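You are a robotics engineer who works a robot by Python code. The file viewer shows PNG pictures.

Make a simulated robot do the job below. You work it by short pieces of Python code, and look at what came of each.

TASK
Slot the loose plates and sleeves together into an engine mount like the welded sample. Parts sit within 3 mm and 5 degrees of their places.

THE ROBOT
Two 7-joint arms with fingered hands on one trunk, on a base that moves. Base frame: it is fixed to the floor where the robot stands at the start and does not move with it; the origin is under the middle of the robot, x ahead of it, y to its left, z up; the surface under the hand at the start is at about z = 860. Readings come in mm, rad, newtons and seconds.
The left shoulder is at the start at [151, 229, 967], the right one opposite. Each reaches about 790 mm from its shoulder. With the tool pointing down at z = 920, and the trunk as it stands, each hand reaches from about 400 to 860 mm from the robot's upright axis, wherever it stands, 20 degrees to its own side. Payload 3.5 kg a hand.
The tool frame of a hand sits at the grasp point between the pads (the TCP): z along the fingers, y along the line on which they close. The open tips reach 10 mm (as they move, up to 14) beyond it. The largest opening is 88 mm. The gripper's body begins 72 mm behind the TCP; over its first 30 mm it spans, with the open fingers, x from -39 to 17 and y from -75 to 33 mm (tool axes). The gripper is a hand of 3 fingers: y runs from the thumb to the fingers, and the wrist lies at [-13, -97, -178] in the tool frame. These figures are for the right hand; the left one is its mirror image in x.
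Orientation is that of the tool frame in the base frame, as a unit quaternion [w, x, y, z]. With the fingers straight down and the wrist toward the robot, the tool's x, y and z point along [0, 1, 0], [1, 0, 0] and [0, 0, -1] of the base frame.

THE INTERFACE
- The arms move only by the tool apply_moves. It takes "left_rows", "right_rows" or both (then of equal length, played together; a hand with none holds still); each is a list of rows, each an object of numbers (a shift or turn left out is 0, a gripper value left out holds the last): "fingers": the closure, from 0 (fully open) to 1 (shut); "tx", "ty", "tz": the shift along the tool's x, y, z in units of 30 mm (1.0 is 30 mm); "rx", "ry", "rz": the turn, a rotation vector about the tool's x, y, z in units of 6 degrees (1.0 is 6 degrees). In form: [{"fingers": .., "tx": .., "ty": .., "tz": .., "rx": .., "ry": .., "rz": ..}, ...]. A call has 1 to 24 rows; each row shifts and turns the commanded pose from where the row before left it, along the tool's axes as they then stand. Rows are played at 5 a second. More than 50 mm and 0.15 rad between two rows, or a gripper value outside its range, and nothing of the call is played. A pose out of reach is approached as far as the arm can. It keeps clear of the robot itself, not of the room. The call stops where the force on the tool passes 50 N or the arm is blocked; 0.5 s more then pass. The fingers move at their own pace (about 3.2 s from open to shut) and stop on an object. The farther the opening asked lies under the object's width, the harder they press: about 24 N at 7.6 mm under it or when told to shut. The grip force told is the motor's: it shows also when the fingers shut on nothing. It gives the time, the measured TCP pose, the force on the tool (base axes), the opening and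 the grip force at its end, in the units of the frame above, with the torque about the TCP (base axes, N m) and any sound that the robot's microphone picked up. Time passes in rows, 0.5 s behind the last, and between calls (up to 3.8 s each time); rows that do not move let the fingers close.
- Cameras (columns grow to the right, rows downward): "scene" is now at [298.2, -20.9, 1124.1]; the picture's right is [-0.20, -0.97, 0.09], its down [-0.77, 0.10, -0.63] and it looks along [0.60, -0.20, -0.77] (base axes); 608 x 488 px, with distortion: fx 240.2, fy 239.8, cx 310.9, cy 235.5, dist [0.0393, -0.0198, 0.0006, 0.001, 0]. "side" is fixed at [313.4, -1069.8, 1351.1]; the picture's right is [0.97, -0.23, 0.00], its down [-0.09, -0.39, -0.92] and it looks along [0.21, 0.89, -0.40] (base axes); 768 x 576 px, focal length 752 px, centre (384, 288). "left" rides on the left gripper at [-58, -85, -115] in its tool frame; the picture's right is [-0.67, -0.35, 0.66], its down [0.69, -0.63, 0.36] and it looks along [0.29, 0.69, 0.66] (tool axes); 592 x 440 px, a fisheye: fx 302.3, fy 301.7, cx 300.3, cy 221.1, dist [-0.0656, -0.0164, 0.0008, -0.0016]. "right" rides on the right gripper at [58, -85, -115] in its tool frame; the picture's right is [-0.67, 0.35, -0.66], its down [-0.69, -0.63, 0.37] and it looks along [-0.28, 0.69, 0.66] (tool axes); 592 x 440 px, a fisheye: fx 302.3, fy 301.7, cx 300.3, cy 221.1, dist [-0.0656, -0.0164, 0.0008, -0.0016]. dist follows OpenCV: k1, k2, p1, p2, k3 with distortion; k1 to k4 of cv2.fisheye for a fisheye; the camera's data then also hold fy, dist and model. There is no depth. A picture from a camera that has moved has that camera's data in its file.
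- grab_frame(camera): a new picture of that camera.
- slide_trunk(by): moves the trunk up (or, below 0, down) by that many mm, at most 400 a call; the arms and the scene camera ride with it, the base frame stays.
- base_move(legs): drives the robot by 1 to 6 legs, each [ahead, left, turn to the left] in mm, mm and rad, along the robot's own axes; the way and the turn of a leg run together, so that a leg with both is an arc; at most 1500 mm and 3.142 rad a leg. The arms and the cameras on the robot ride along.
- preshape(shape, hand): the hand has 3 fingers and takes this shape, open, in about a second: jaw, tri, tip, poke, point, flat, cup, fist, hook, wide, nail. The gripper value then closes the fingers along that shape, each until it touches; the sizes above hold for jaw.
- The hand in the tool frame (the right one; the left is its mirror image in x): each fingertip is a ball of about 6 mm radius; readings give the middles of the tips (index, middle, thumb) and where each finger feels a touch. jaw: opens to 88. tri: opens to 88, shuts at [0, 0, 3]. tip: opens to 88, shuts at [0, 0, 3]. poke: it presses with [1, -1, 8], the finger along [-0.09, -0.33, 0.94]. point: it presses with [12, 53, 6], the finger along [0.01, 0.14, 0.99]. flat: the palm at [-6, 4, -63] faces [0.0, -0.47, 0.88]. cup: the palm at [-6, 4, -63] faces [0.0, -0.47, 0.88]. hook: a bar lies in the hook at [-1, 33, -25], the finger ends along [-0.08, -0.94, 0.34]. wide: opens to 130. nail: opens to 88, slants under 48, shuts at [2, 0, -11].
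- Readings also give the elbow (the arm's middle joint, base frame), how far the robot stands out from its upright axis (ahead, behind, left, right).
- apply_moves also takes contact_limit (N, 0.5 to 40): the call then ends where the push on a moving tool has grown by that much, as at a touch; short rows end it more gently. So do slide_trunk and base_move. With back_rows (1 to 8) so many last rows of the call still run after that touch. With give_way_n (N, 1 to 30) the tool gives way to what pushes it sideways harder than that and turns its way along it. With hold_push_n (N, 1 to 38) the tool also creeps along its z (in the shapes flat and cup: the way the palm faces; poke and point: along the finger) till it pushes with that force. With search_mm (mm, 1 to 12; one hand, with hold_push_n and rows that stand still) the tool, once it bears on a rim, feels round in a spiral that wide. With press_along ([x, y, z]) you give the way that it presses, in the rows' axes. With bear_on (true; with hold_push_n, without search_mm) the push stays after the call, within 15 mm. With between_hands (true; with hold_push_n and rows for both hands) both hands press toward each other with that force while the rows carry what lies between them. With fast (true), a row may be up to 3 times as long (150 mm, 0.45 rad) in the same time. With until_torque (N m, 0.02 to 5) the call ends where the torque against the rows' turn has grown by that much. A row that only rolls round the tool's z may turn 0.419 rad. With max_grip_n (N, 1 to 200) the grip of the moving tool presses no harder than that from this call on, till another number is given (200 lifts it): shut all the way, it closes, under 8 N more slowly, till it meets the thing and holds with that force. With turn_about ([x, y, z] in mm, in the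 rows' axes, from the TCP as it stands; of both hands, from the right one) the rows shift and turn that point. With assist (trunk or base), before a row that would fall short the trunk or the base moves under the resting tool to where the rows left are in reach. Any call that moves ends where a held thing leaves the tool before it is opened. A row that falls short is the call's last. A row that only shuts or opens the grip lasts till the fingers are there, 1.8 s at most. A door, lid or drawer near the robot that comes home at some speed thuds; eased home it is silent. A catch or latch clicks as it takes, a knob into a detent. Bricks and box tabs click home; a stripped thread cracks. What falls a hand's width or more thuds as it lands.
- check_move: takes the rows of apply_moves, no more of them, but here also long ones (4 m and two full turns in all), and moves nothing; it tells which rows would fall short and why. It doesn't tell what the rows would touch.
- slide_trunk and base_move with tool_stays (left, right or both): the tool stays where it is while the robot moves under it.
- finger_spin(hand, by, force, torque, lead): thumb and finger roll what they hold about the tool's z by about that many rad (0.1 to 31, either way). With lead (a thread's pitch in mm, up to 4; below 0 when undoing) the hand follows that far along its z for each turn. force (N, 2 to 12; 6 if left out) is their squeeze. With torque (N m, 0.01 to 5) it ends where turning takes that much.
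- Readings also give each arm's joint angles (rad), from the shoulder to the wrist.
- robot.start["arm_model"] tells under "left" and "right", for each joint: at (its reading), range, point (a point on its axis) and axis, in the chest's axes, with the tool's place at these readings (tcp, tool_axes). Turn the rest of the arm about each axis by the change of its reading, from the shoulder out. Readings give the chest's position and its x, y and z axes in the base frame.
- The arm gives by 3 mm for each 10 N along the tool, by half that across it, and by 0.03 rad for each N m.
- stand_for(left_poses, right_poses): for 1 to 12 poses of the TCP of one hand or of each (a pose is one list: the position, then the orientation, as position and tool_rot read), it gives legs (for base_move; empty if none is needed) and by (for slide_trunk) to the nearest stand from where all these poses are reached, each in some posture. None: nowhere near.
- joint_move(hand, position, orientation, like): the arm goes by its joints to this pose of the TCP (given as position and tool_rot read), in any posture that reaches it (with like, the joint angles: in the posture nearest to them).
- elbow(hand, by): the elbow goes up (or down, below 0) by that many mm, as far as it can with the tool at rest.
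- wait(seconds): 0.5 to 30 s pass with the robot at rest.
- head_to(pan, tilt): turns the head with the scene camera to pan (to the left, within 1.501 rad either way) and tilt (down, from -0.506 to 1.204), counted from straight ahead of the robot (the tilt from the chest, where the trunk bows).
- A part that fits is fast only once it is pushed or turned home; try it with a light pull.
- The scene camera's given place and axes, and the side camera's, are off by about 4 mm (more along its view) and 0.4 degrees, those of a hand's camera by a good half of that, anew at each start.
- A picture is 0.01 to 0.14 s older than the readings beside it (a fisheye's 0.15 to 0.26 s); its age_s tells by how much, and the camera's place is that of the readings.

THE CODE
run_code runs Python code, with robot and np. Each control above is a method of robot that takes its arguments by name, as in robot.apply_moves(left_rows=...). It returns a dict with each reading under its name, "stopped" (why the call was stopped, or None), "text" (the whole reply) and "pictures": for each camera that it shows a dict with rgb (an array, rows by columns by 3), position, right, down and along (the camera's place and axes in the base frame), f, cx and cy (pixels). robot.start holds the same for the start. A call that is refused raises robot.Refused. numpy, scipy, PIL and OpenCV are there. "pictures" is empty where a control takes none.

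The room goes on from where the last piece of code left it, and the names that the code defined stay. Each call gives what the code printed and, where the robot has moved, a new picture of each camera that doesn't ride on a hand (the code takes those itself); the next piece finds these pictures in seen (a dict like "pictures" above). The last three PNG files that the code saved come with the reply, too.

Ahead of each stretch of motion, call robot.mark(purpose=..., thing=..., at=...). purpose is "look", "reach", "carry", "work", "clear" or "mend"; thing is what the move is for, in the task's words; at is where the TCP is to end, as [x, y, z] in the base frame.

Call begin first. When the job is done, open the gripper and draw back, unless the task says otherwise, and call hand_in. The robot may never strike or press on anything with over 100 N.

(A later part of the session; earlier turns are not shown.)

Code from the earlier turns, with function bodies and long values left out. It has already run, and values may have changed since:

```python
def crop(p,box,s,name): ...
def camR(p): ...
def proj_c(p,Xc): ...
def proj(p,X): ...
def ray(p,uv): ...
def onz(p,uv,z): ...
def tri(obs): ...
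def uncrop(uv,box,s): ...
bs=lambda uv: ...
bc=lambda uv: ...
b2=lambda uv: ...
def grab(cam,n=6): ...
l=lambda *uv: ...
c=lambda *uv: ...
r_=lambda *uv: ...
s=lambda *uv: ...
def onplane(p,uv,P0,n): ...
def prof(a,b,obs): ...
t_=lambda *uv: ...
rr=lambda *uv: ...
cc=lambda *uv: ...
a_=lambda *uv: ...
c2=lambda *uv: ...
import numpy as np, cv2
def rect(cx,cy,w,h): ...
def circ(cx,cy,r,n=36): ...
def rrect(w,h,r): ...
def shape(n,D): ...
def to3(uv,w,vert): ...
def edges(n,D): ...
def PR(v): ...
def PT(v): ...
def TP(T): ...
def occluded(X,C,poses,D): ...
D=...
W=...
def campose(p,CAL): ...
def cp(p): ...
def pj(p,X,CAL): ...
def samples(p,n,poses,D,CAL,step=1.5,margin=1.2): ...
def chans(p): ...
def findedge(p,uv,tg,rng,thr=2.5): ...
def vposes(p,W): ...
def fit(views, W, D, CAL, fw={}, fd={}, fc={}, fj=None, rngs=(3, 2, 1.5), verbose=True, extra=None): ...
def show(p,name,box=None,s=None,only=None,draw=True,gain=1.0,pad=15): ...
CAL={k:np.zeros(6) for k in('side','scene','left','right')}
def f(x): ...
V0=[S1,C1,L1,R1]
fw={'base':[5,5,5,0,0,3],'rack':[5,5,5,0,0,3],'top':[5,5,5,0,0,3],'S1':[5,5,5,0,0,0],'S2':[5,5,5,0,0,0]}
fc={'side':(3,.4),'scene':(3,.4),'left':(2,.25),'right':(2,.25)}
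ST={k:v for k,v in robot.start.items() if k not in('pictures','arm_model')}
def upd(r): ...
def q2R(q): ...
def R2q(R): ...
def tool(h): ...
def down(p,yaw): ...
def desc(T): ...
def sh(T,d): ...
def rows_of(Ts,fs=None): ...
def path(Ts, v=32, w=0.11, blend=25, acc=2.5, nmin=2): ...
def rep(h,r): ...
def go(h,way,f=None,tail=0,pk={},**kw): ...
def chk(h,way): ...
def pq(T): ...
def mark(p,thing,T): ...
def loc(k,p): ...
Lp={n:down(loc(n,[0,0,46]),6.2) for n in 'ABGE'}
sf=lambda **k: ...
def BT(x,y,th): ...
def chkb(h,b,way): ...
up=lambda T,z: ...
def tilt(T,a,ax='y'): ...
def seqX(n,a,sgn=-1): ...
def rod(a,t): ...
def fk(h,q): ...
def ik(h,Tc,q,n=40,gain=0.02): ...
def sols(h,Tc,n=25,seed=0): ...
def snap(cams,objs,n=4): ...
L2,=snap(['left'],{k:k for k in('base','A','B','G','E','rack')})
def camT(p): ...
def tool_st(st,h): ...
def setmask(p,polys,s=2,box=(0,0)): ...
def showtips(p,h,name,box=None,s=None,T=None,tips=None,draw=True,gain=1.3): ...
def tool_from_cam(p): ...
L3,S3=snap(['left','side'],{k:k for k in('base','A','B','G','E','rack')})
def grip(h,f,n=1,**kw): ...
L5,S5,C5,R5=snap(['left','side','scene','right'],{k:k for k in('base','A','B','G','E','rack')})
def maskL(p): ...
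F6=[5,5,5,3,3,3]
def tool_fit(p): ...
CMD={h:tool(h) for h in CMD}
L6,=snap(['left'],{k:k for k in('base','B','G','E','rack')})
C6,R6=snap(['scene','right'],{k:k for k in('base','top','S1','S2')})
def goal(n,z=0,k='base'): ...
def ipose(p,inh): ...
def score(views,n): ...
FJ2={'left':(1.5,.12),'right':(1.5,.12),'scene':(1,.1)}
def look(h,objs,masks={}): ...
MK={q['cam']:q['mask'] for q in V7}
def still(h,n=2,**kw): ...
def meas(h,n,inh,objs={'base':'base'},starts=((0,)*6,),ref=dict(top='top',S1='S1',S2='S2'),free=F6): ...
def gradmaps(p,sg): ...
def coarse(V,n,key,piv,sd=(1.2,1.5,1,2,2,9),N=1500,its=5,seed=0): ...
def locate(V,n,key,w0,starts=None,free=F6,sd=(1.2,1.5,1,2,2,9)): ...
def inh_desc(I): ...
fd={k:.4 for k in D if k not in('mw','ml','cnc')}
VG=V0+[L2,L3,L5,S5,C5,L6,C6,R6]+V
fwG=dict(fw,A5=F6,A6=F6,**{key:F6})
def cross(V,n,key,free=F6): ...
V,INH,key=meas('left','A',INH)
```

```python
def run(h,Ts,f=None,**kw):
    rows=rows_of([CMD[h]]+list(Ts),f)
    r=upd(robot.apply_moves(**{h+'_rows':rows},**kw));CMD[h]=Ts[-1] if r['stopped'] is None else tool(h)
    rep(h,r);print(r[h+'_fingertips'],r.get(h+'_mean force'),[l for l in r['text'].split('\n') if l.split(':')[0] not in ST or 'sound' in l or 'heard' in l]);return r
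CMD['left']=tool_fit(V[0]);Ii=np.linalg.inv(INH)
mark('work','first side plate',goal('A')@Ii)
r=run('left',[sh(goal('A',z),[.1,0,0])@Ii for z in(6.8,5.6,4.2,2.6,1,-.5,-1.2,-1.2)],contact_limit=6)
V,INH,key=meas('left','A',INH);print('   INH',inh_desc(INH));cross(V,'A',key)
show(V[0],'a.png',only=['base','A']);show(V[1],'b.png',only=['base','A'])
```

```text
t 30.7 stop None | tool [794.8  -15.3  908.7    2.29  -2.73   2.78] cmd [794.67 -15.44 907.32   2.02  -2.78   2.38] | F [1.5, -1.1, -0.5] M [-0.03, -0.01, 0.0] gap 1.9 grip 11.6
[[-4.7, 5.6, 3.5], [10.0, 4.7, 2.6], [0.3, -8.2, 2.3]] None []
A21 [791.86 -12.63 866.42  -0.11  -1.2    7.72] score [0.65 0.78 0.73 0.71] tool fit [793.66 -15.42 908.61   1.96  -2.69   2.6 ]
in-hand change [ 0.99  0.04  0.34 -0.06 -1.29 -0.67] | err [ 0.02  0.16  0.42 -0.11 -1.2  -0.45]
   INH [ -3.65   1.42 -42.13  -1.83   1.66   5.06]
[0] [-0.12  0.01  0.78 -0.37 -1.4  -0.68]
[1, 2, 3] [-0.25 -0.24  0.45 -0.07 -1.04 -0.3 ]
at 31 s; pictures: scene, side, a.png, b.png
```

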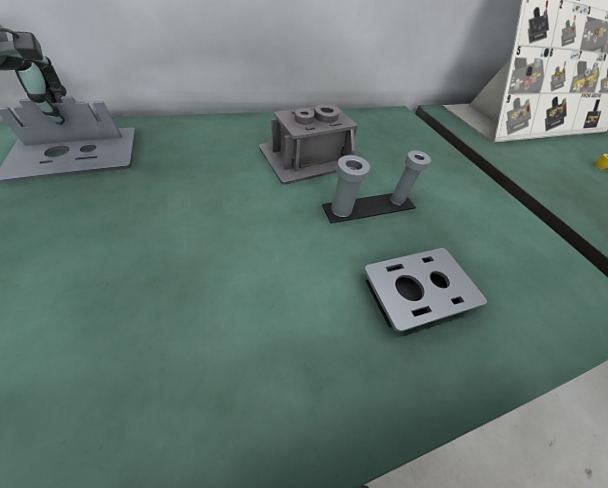

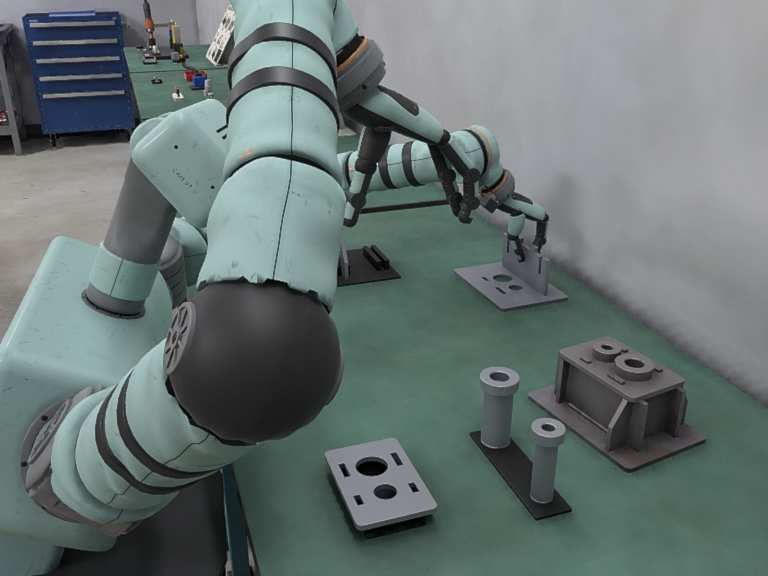

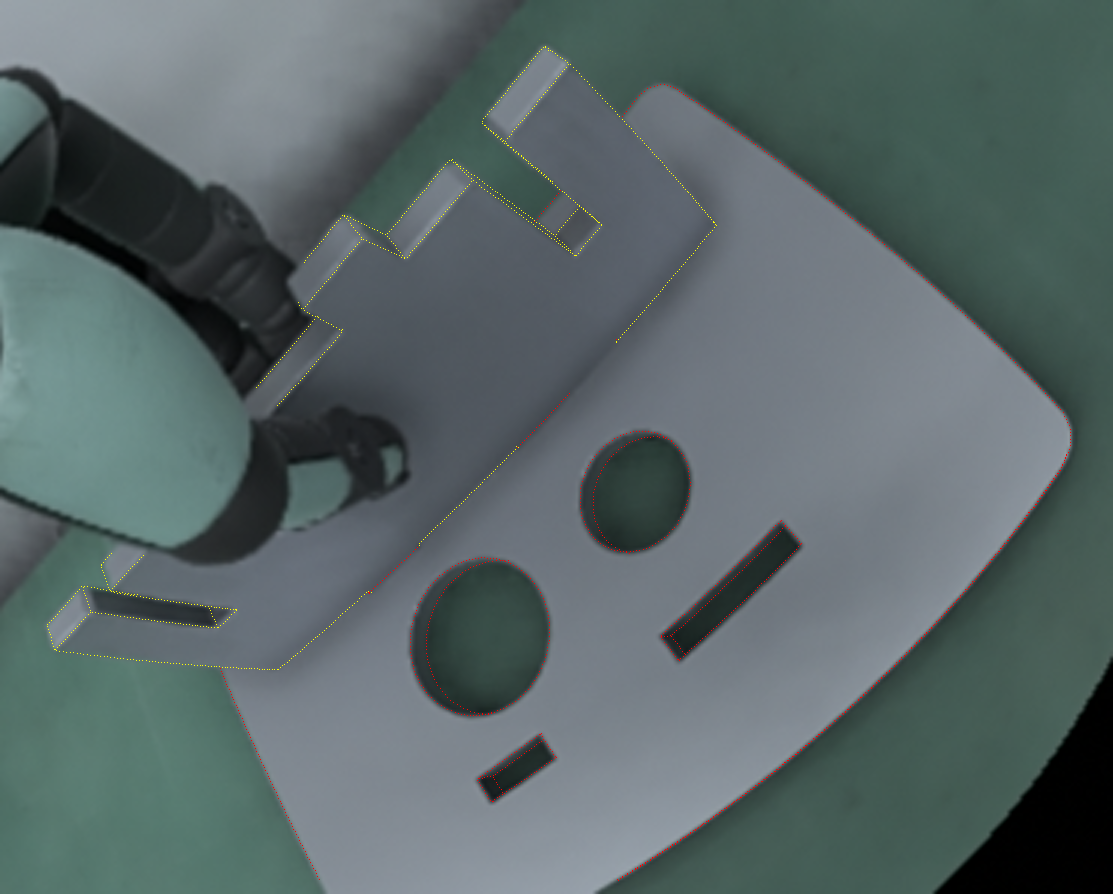

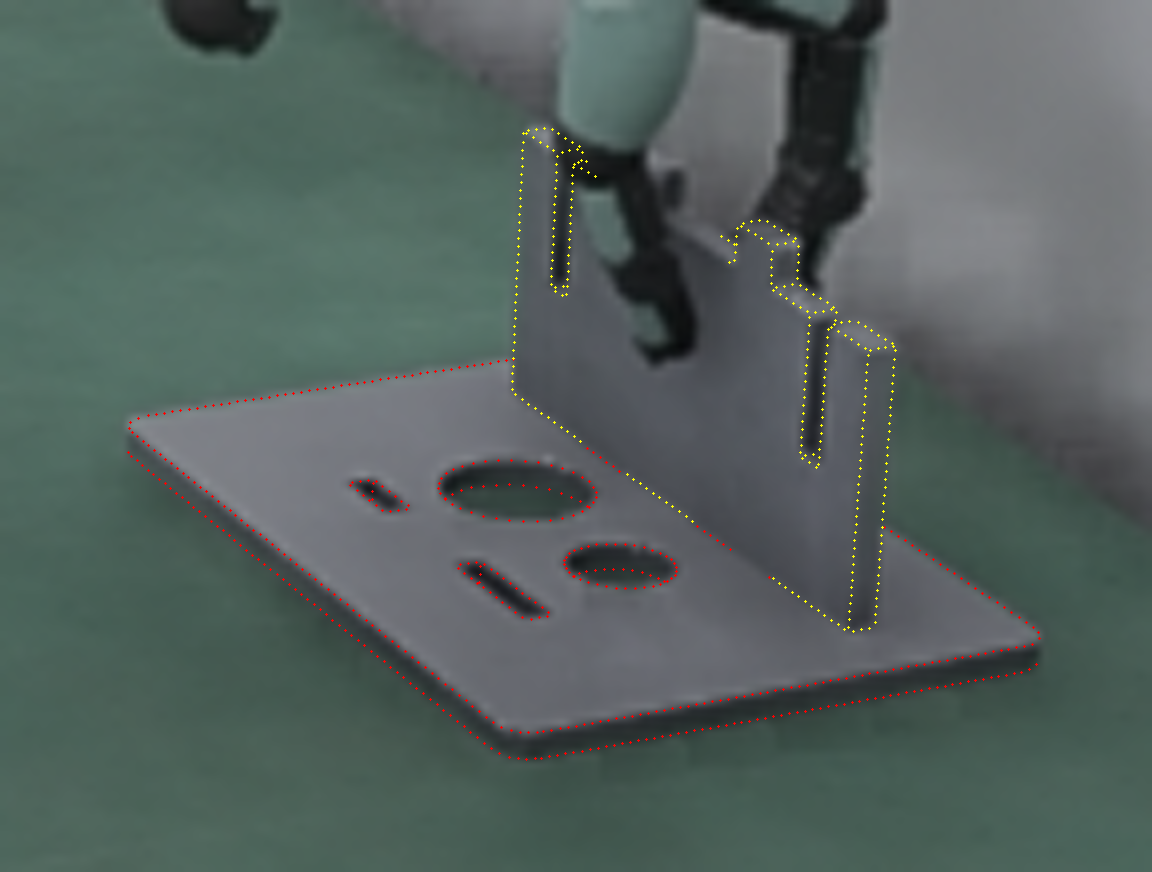

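```python
T=sh(CMD['left'],[.8,.1,-1.0])
r=run('left',[T,T,T],contact_limit=8)
gB=down(loc('B',[1.2,-1.5,41]),W['B'][5])
mark('clear','first side plate',up(T,50))
r=grip('left',0.62,1)
def meas_static(h,keys,objs,free=F6,mask=None,ref=dict(top='top',S1='S1',S2='S2'),rngs=(4,3,2,1.5,1.2)):
    V=look(h,objs,MK if mask is None else mask)
    for q in V[1:]:q['objs'].update({k:v for k,v in ref.items() if k not in q['objs']})
    fit(V,W,D,CAL,{},{},{},fj=FJ2,rngs=(6,4,3),verbose=False)
    fit(V,W,D,CAL,{k:(free if k!='base' else [2,2,0,0,0,2]) for k in keys},{},{},fj=FJ2,rngs=rngs,verbose=False)
    for n,k in objs.items():
        if k in keys: print(n,W[k],score(V,n),('err',TP(np.linalg.inv(goal(n))@PT(W[k]))) if k.startswith('p') else '')
    print('tool fit',desc(tool_fit(V[0])))
    return V
W['pA']=TP(goal('A',.3))
MKo=dict(MK,left=L3['mask'])
V=meas_static('left',['pA','base'],{'base':'base','A':'pA'},mask=MKo)
show(V[0],'a.png',only=['base','A']);show(V[1],'b.png',only=['base','A'])
```

```text
t 31.5 stop None | tool [793.5  -15.2  908.1    2.29  -2.73   2.78] cmd [795.47 -15.34 906.32   2.02  -2.78   2.38] | F [0.4, 0.2, 2.6] M [-0.01, 0.0, -0.03] gap 2.0 grip 12.3
[[-4.7, 5.6, 3.5], [10.0, 4.7, 2.6], [0.3, -8.2, 2.3]] [-0.13, -0.31, 1.95] []
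t 34.3 stop None | tool [794.   -15.5  908.6    2.29  -2.73   2.78] cmd [795.47 -15.34 906.32   2.02  -2.78   2.38] | F [0.3, 0.2, -0.6] M [0.01, 0.03, -0.02] gap 32.8 grip 0.2
base [764.23 -16.85 866.     0.     0.     8.28] [0.78 0.84 0.8  0.74] 
A [791.94 -12.74 866.32  -0.14  -0.29   7.86] [0.62 0.7  0.72 0.71] ('err', array([ 0.01,  0.08,  0.32, -0.14, -0.29, -0.42]))
tool fit [794.9  -15.72 908.61   1.99  -2.71   2.71]
at 34 s; pictures: scene, side, a.png, b.png
```

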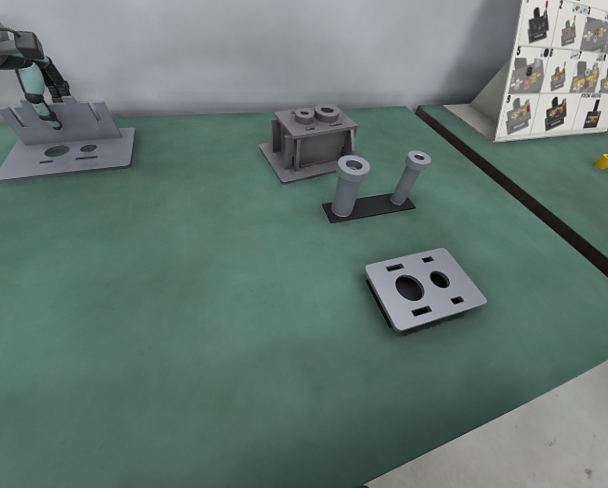

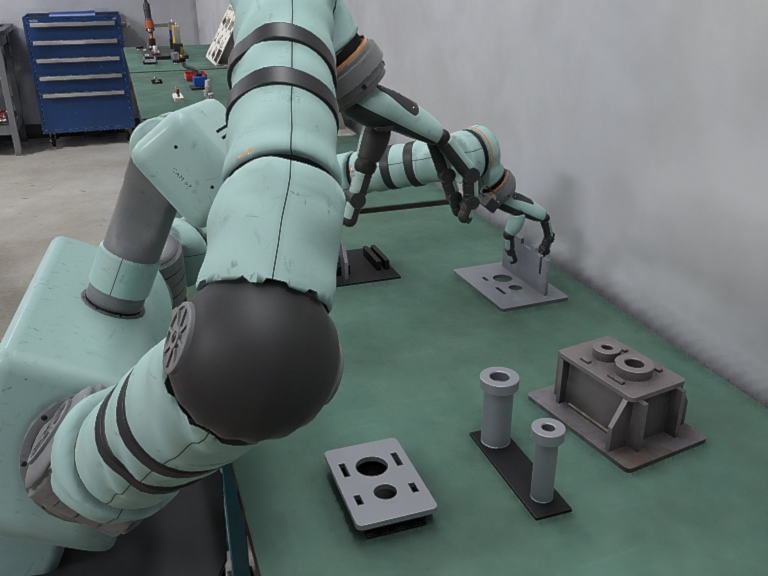

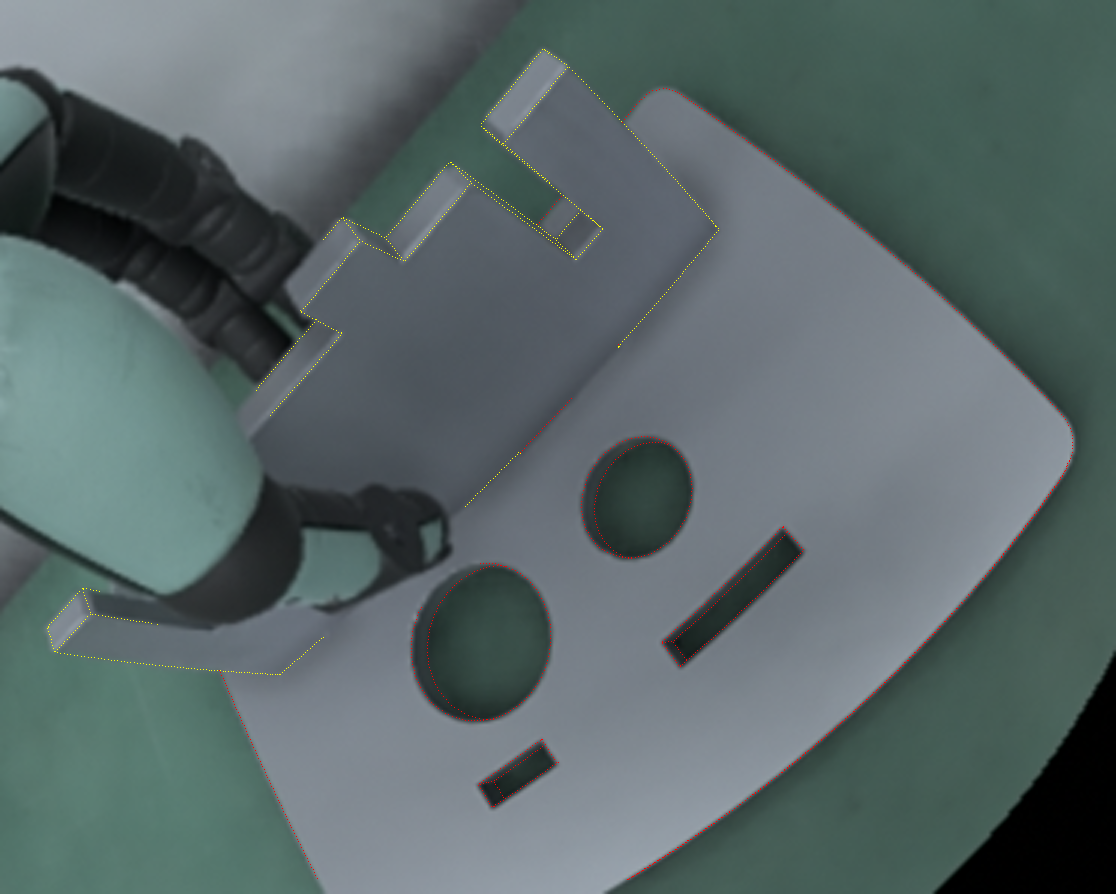

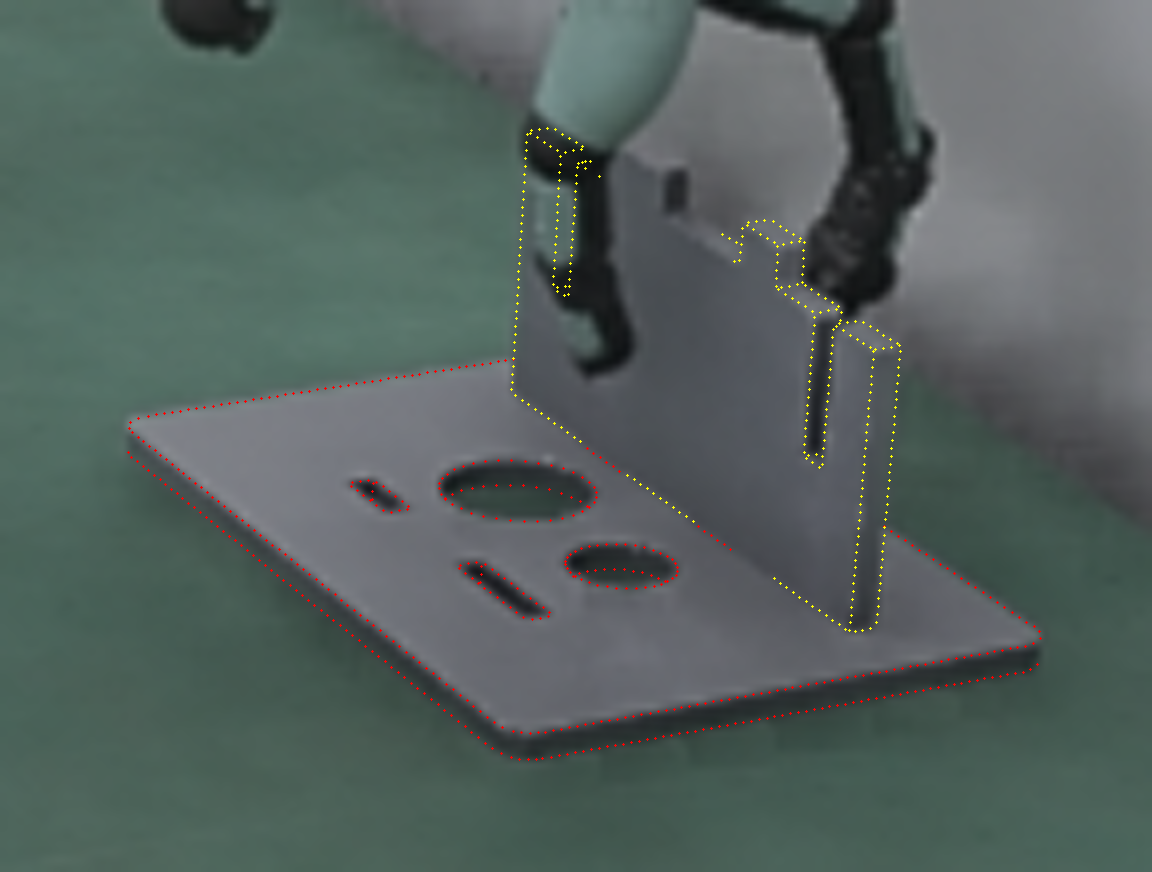

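```python
CMD['left']=tool_fit(V[0])
gB=down(loc('B',[1.3,-1.5,42]),W['B'][5])
w1=up(CMD['left'],75);w2=up(gB,72)
chk('left',[w1,w2,gB,up(gB,40),up(sh(gB,[60,-140,0]),40),up(Lp['pB'],15),Lp['pB']])
Ts=path([CMD['left'],w1,w2,up(gB,42)],v=32,blend=24);print(len(Ts));print(np.array([T[:3,3] for T in Ts]).round())
```

```text
every row is in reach
left fingertips at the last pose, as now bent (base frame): [[759.0, -20.0, 908.0], [757.0, -6.0, 908.0], [713.0, -22.0, 908.0]]
18
[[795. -16. 909.]
 [795. -16. 917.]
 [795. -16. 939.]
 [793. -15. 970.]
 [769.  -7. 984.]
 [739.   4. 984.]
 [709.  14. 984.]
 [679.  25. 984.]
 [649.  35. 984.]
 [619.  46. 984.]
 [589.  56. 984.]
 [560.  66. 984.]
 [530.  77. 984.]
 [500.  87. 984.]
 [470.  98. 984.]
 [441. 108. 980.]
 [435. 110. 961.]
 [435. 110. 954.]]
at 34 s; pictures: scene, side
```

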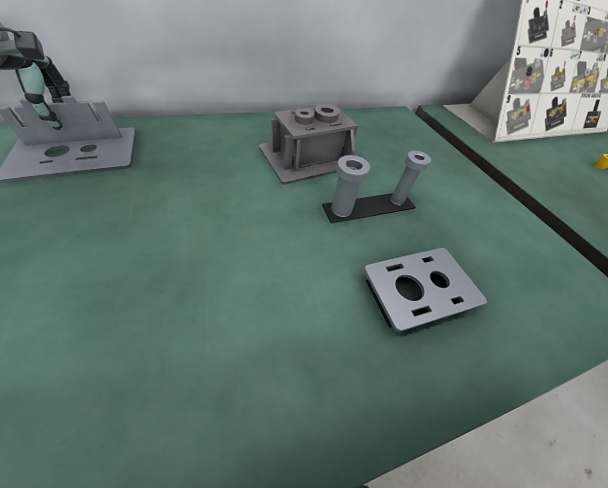

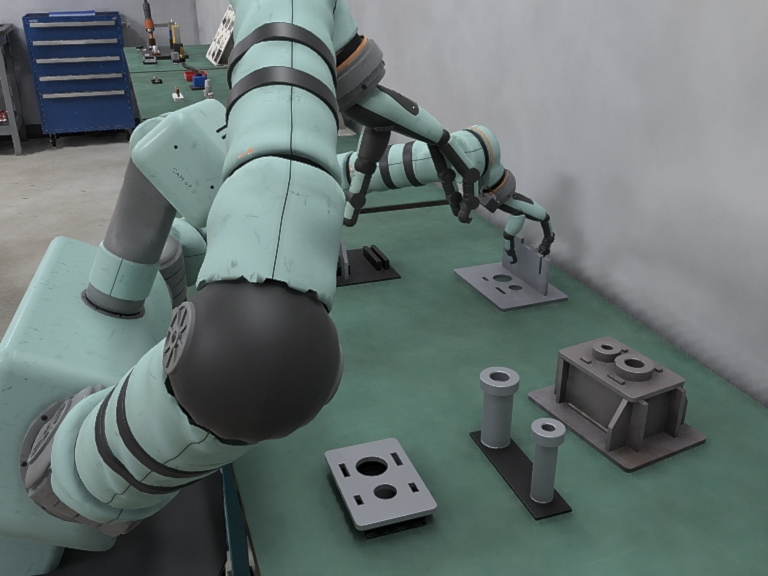

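```python
mark('reach','second side plate',gB)
r=go('left',[w1,w2,up(gB,42)],pk=dict(v=32,blend=24),tail=1);print(r['left_joint angles'],r['left_elbow'])
def hand_fix(h,objs,mask,keys=(),free=(2,2,0,0,0,2)):
    p,=snap([h],objs);p['mask']=mask
    fit([p],W,D,CAL,{},{},{},fj=FJ2,rngs=(7,5,4,3,2,1.5,1.2),verbose=False)
    if keys: fit([p],W,D,CAL,{k:free for k in keys},{},{},fj=FJ2,rngs=(2,1.5,1.2))
    print('tool fit',desc(tool_fit(p)),'cam',desc(tool_from_cam(p)),{n:score([p],n) for n in objs});return p
p=hand_fix('left',dict(base='base',A='pA',B='B',G='G',E='E',rack='rack'),L2['mask']);print(desc(gB))
show(p,'a.png',(200,0,592,440),3)
```

```text
t 38.4 stop None | tool [433.9  107.2  951.3    0.3   -0.5    6.16] cmd [435.35 109.71 953.74  -0.     0.     6.12] | F [0.2, 0.3, -1.3] M [0.02, 0.03, -0.02] gap 33.2 grip 0.1
[2.178, 2.435, -1.143, 2.391, 2.327, -1.658, 1.126] [92.1, 225.2, 1019.0]
tool fit [435.43 107.35 951.8    0.1   -0.71   6.01] cam [437.31 106.51 950.91   0.24  -0.65   5.97] {'base': array([0.84]), 'A': array([0.67]), 'B': array([0.75]), 'G': array([0.68]), 'E': array([0.83]), 'rack': array([0.74])}
[435.35 109.71 911.74   0.     0.     6.12]
at 38 s; pictures: scene, side, a.png
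```

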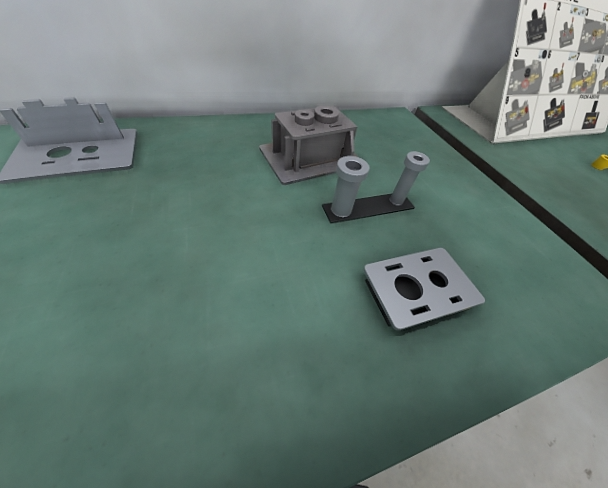

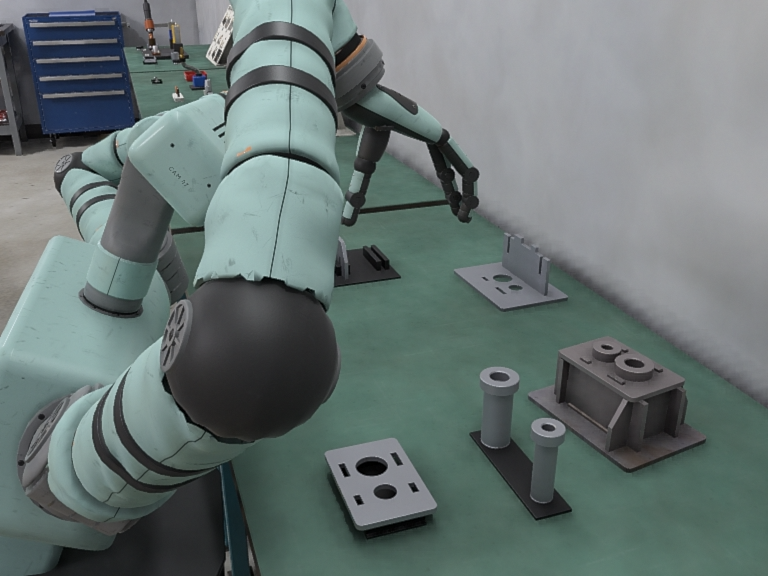

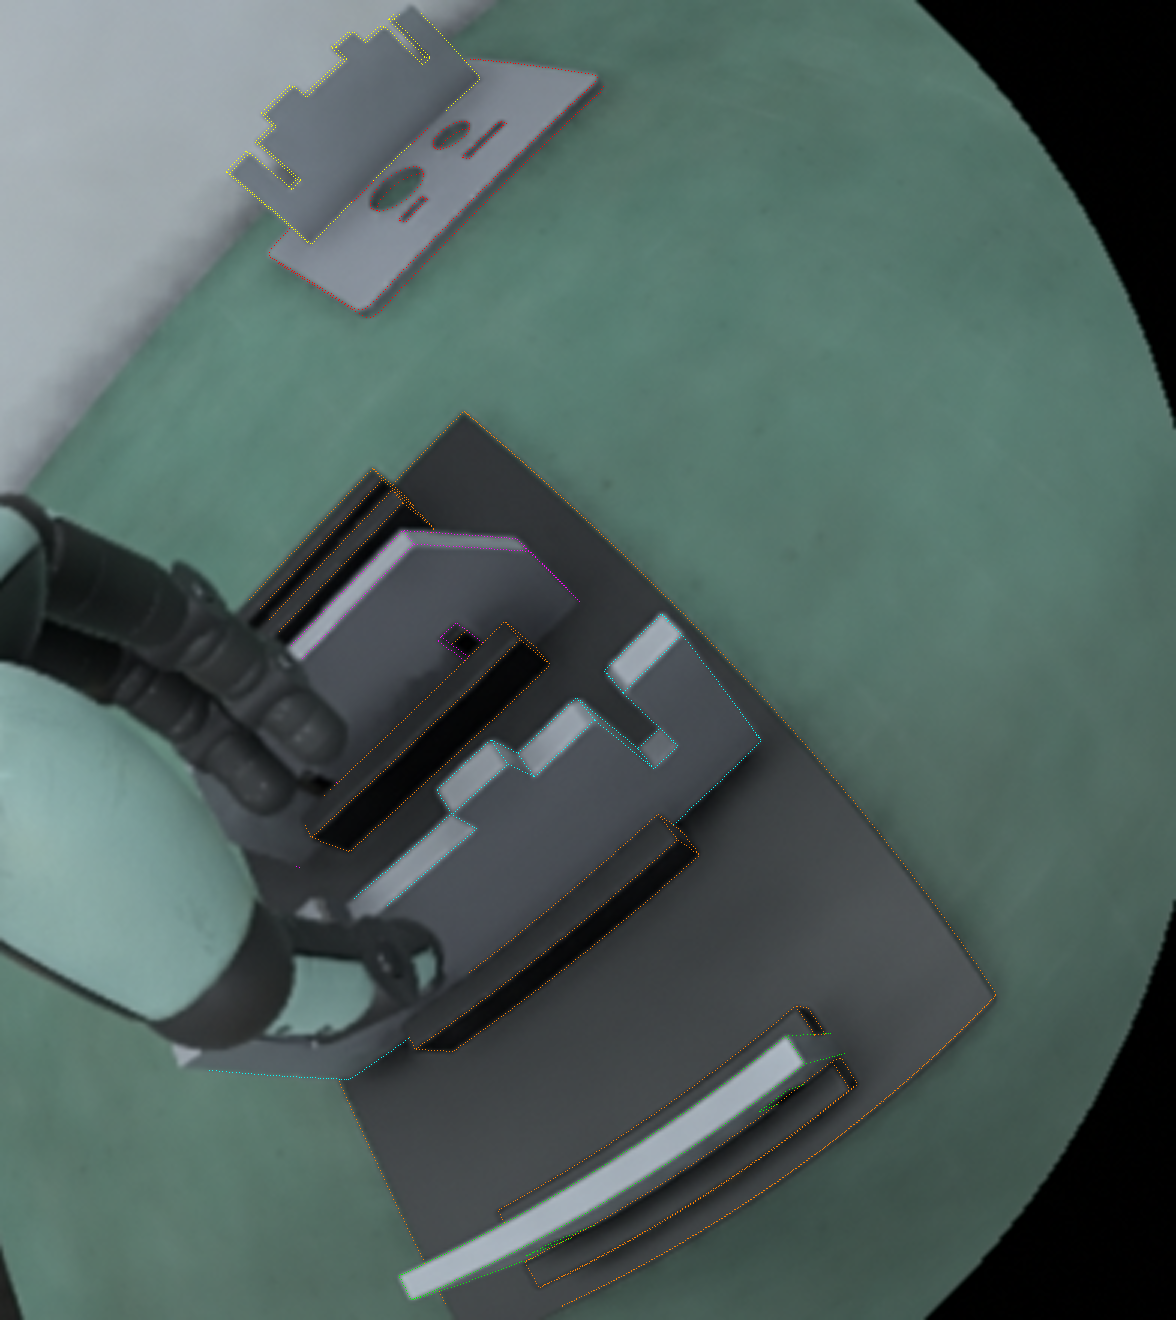

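```python
gB=down(loc('B',[2.1,-1.5,42]),W['B'][5])
CMD['left']=tool_fit(p);chk('left',[gB])
r=go('left',[up(gB,22),gB],f=0.74,pk=dict(v=16),tail=1);print(r['left_joint angles'])
p=hand_fix('left',dict(base='base',A='pA',B='B',G='G',E='E',rack='rack'),L3['mask']|MK['left']);print(desc(gB))
e=tool_fit(p)[:3,3]-gB[:3,3];print(e)
if abs(e[0])<1.2 and abs(e[1])<2.5:
    CMD['left']=tool_fit(p)
    r=grip('left',1.0,2,max_grip_n=12);print(r['left_fingertips'],r.get('left_touch'),r.get('left_mean force'))
    W['Bg']=W['B'].copy()
    p=hand_fix('left',dict(base='base',A='pA',B='Bg',G='G',E='E',rack='rack'),MK['left'],keys=['Bg'],free=F6)
show(p,'a.png',(200,0,592,440),3)
```

```text
every row is in reach
left fingertips at the last pose, as now bent (base frame): [[458.0, 110.0, 907.0], [458.0, 124.0, 907.0], [412.0, 110.0, 907.0]]
t 39.9 stop None | tool [436.5  112.4  911.2   -0.06   0.41   6.16] cmd [436.14 109.8  911.74  -0.     0.     6.12] | F [-0.4, -0.4, 0.3] M [-0.03, 0.0, -0.01] gap 20.7 grip 0.0
[2.192, 2.491, -1.306, 2.459, 2.185, -1.529, 1.063]
tool fit [436.27 111.01 910.75  -0.31   0.13   5.99] cam [436.8  112.51 909.73  -0.09   0.19   6.07] {'base': array([0.83]), 'A': array([0.65]), 'B': array([0.62]), 'G': array([0.68]), 'E': array([0.76]), 'rack': array([0.73])}
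[436.14 109.8  911.74   0.     0.     6.12]
[ 0.13  1.21 -0.99]
t 41.5 stop None | tool [436.5  112.4  911.5   -0.06   0.41   6.16] cmd [436.27 111.01 910.75  -0.31   0.13   5.99] | F [0.1, -0.3, 0.2] M [-0.01, 0.0, 0.02] gap 0.0 grip 12.0
[[-4.3, 2.5, 3.8], [10.2, 6.0, 3.2], [0.4, -9.1, 2.8]] [[-4.7, 0.5, 4.1], [10.1, 0.0, 3.5], [-0.1, -6.1, 2.5]] [0.29, -0.25, 0.55]
 | left: base 337/0.14 A 182/0.19 B 478/0.21 G 213/0.32 E 323/0.18 rack 1418/0.24
Bg [433.15 110.52 871.15  -0.45  -1.35   5.81] +- [0.06 0.07 0.12 0.07 0.07 0.05]
tool fit [436.42 111.57 911.26  -0.28   0.13   6.04] cam [436.84 112.53 910.06  -0.1    0.16   6.17] {'base': array([0.83]), 'A': array([0.67]), 'B': array([0.52]), 'G': array([0.63]), 'E': array([0.78]), 'rack': array([0.69])}
at 42 s; pictures: scene, side, a.png
```

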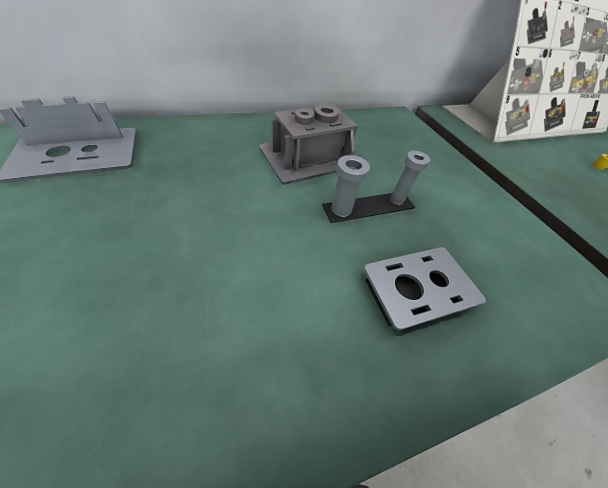

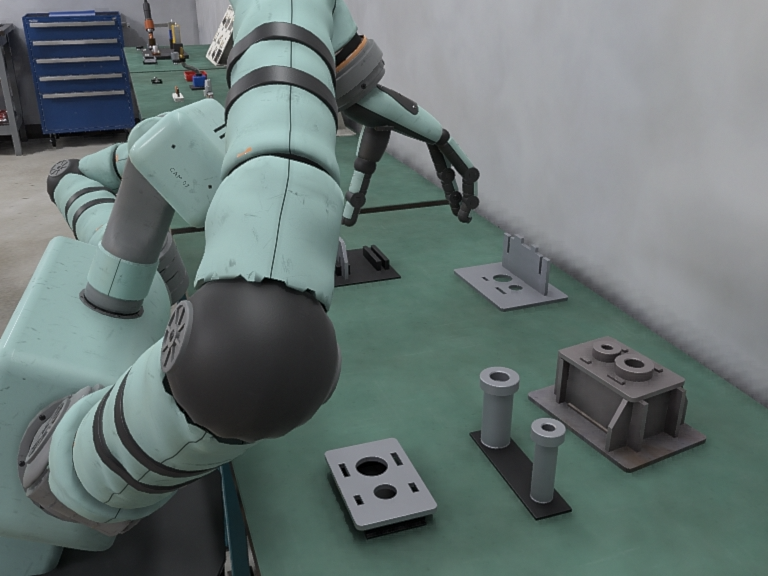

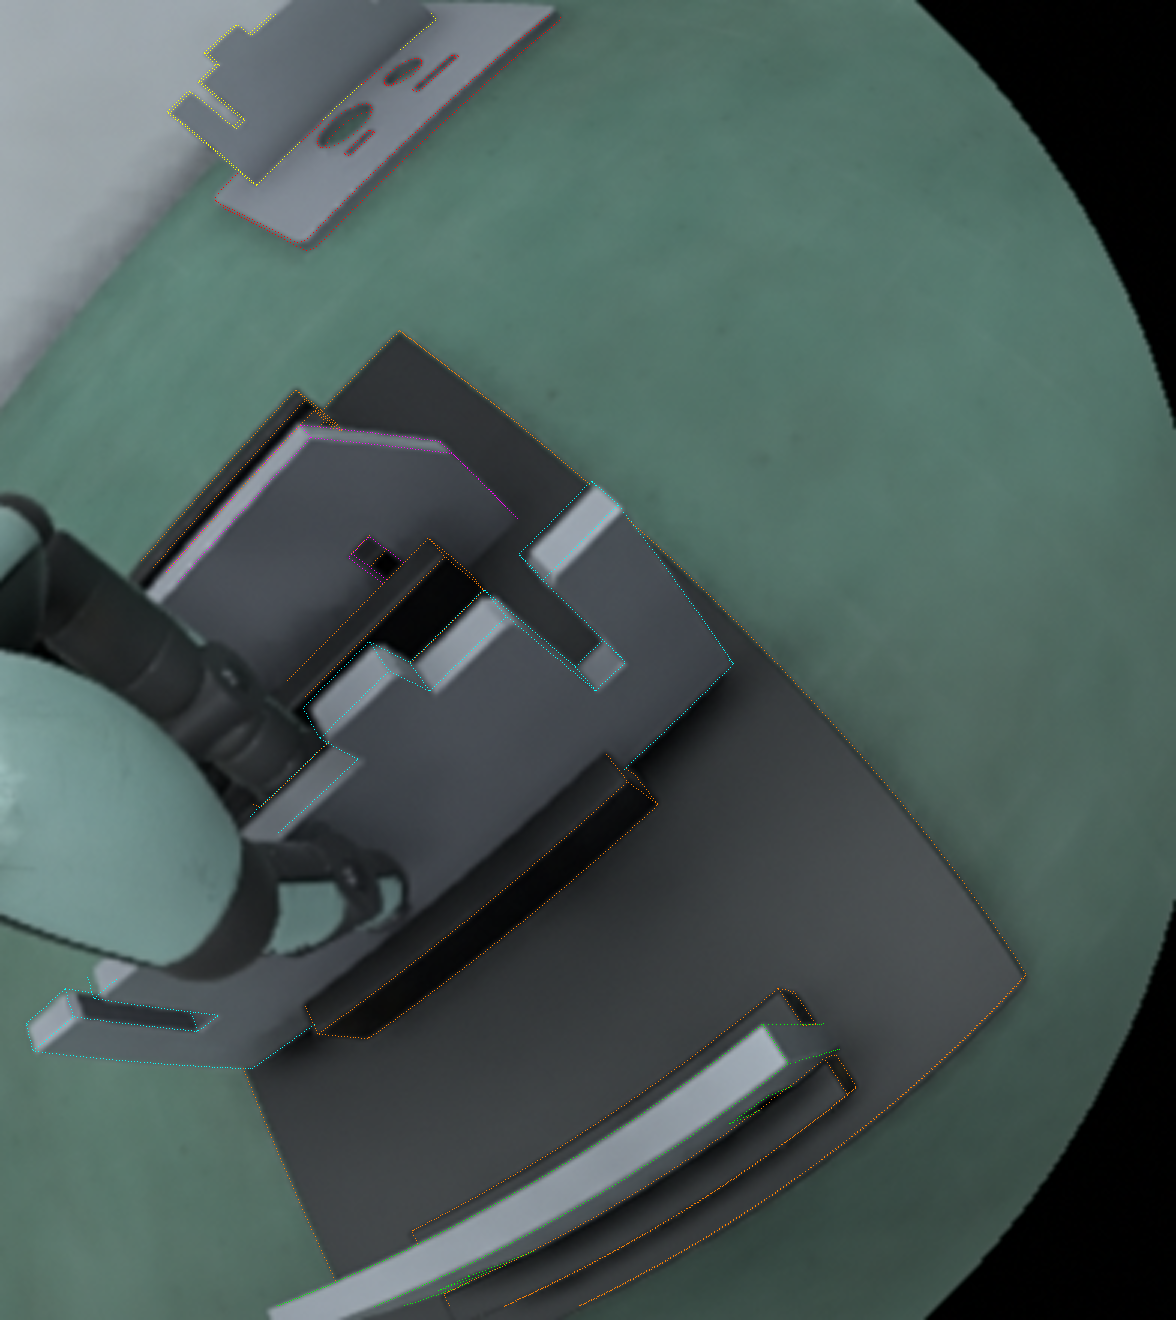

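```python
CMD['left']=tool_fit(p)
INH=np.linalg.inv(down([0,0,0],0))@PT(np.array([-3,0,-41.7,-1,0.5,2]))
tB=goal('B',12.5)@np.linalg.inv(INH)
mark('carry','second side plate',up(tB,-12.5))
T0=CMD['left'];w1=up(T0,88);w2=w1.copy();w2[:3,3]=.62*w1[:3,3]+.38*tB[:3,3];w2[2,3]=w1[2,3];w3=sh(tB,[-20,8,20])
Ts=[up(T0,z) for z in(3,9,18,30)];Ts+=path([Ts[-1],w1,w2,w3,tB],v=28,blend=20,acc=2.5)[1:];print(len(Ts));print(np.array([T[:3,3] for T in Ts]).round().tolist())
assert len(Ts)<=23
Ts+=[Ts[-1]]*(24-len(Ts))
r=run('left',Ts)
V,INH,key=meas('left','B',INH,objs=dict(base='base',A='pA'));print('   INH',inh_desc(INH));cross(V,'B',key)
print(show(V[0],'a.png',only=['base','A','B']),show(V[1],'b.png',only=['base','A','B']),show(V[2],'c.png',only=['base','A','B']))
```

```text
21
[[436.0, 112.0, 914.0], [436.0, 112.0, 920.0], [436.0, 112.0, 929.0], [436.0, 112.0, 941.0], [436.0, 112.0, 949.0], [436.0, 112.0, 967.0], [440.0, 110.0, 993.0], [463.0, 100.0, 999.0], [487.0, 89.0, 999.0], [512.0, 78.0, 999.0], [536.0, 68.0, 999.0], [561.0, 57.0, 996.0], [584.0, 47.0, 988.0], [607.0, 36.0, 980.0], [631.0, 26.0, 971.0], [654.0, 16.0, 963.0], [677.0, 5.0, 955.0], [701.0, -5.0, 947.0], [723.0, -15.0, 936.0], [735.0, -20.0, 925.0], [739.0, -21.0, 920.0]]
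t 46.4 stop None | tool [738.   -20.2  916.     1.3    0.09   6.32] cmd [739.25 -21.33 920.22   1.02  -0.46   6.27] | F [0.1, -0.3, -4.7] M [0.02, 0.03, 0.0] gap 0.0 grip 12.4
[[-5.9, 2.6, 3.8], [8.8, 6.1, 3.0], [0.4, -9.1, 2.8]] [0.21, 0.02, -3.33] []
B22 [734.58 -20.32 873.82   0.45  -0.88  -2.23] score [0.73 0.7  0.71 0.83] tool fit [737.87 -19.77 915.59   1.23  -0.1    6.25]
in-hand change [ -0.44  -1.07  -0.07   0.29  -1.27 -10.48] | err [ -1.85   0.83   7.82   0.45  -0.88 -10.5 ]
   INH [ -3.4   -1.09 -41.75  -0.78  -0.96  -8.45]
[0] [ -1.93   0.86   7.92   0.38  -0.9  -10.57]
[1, 2, 3] [ -1.8    0.64   7.81   0.44  -0.85 -10.48]
((194, 102, 507, 412), 3) ((438, 216, 582, 326), 8) ((0, 79, 150, 196), 8)
at 46 s; pictures: scene, side, a.png, b.png, c.png
```

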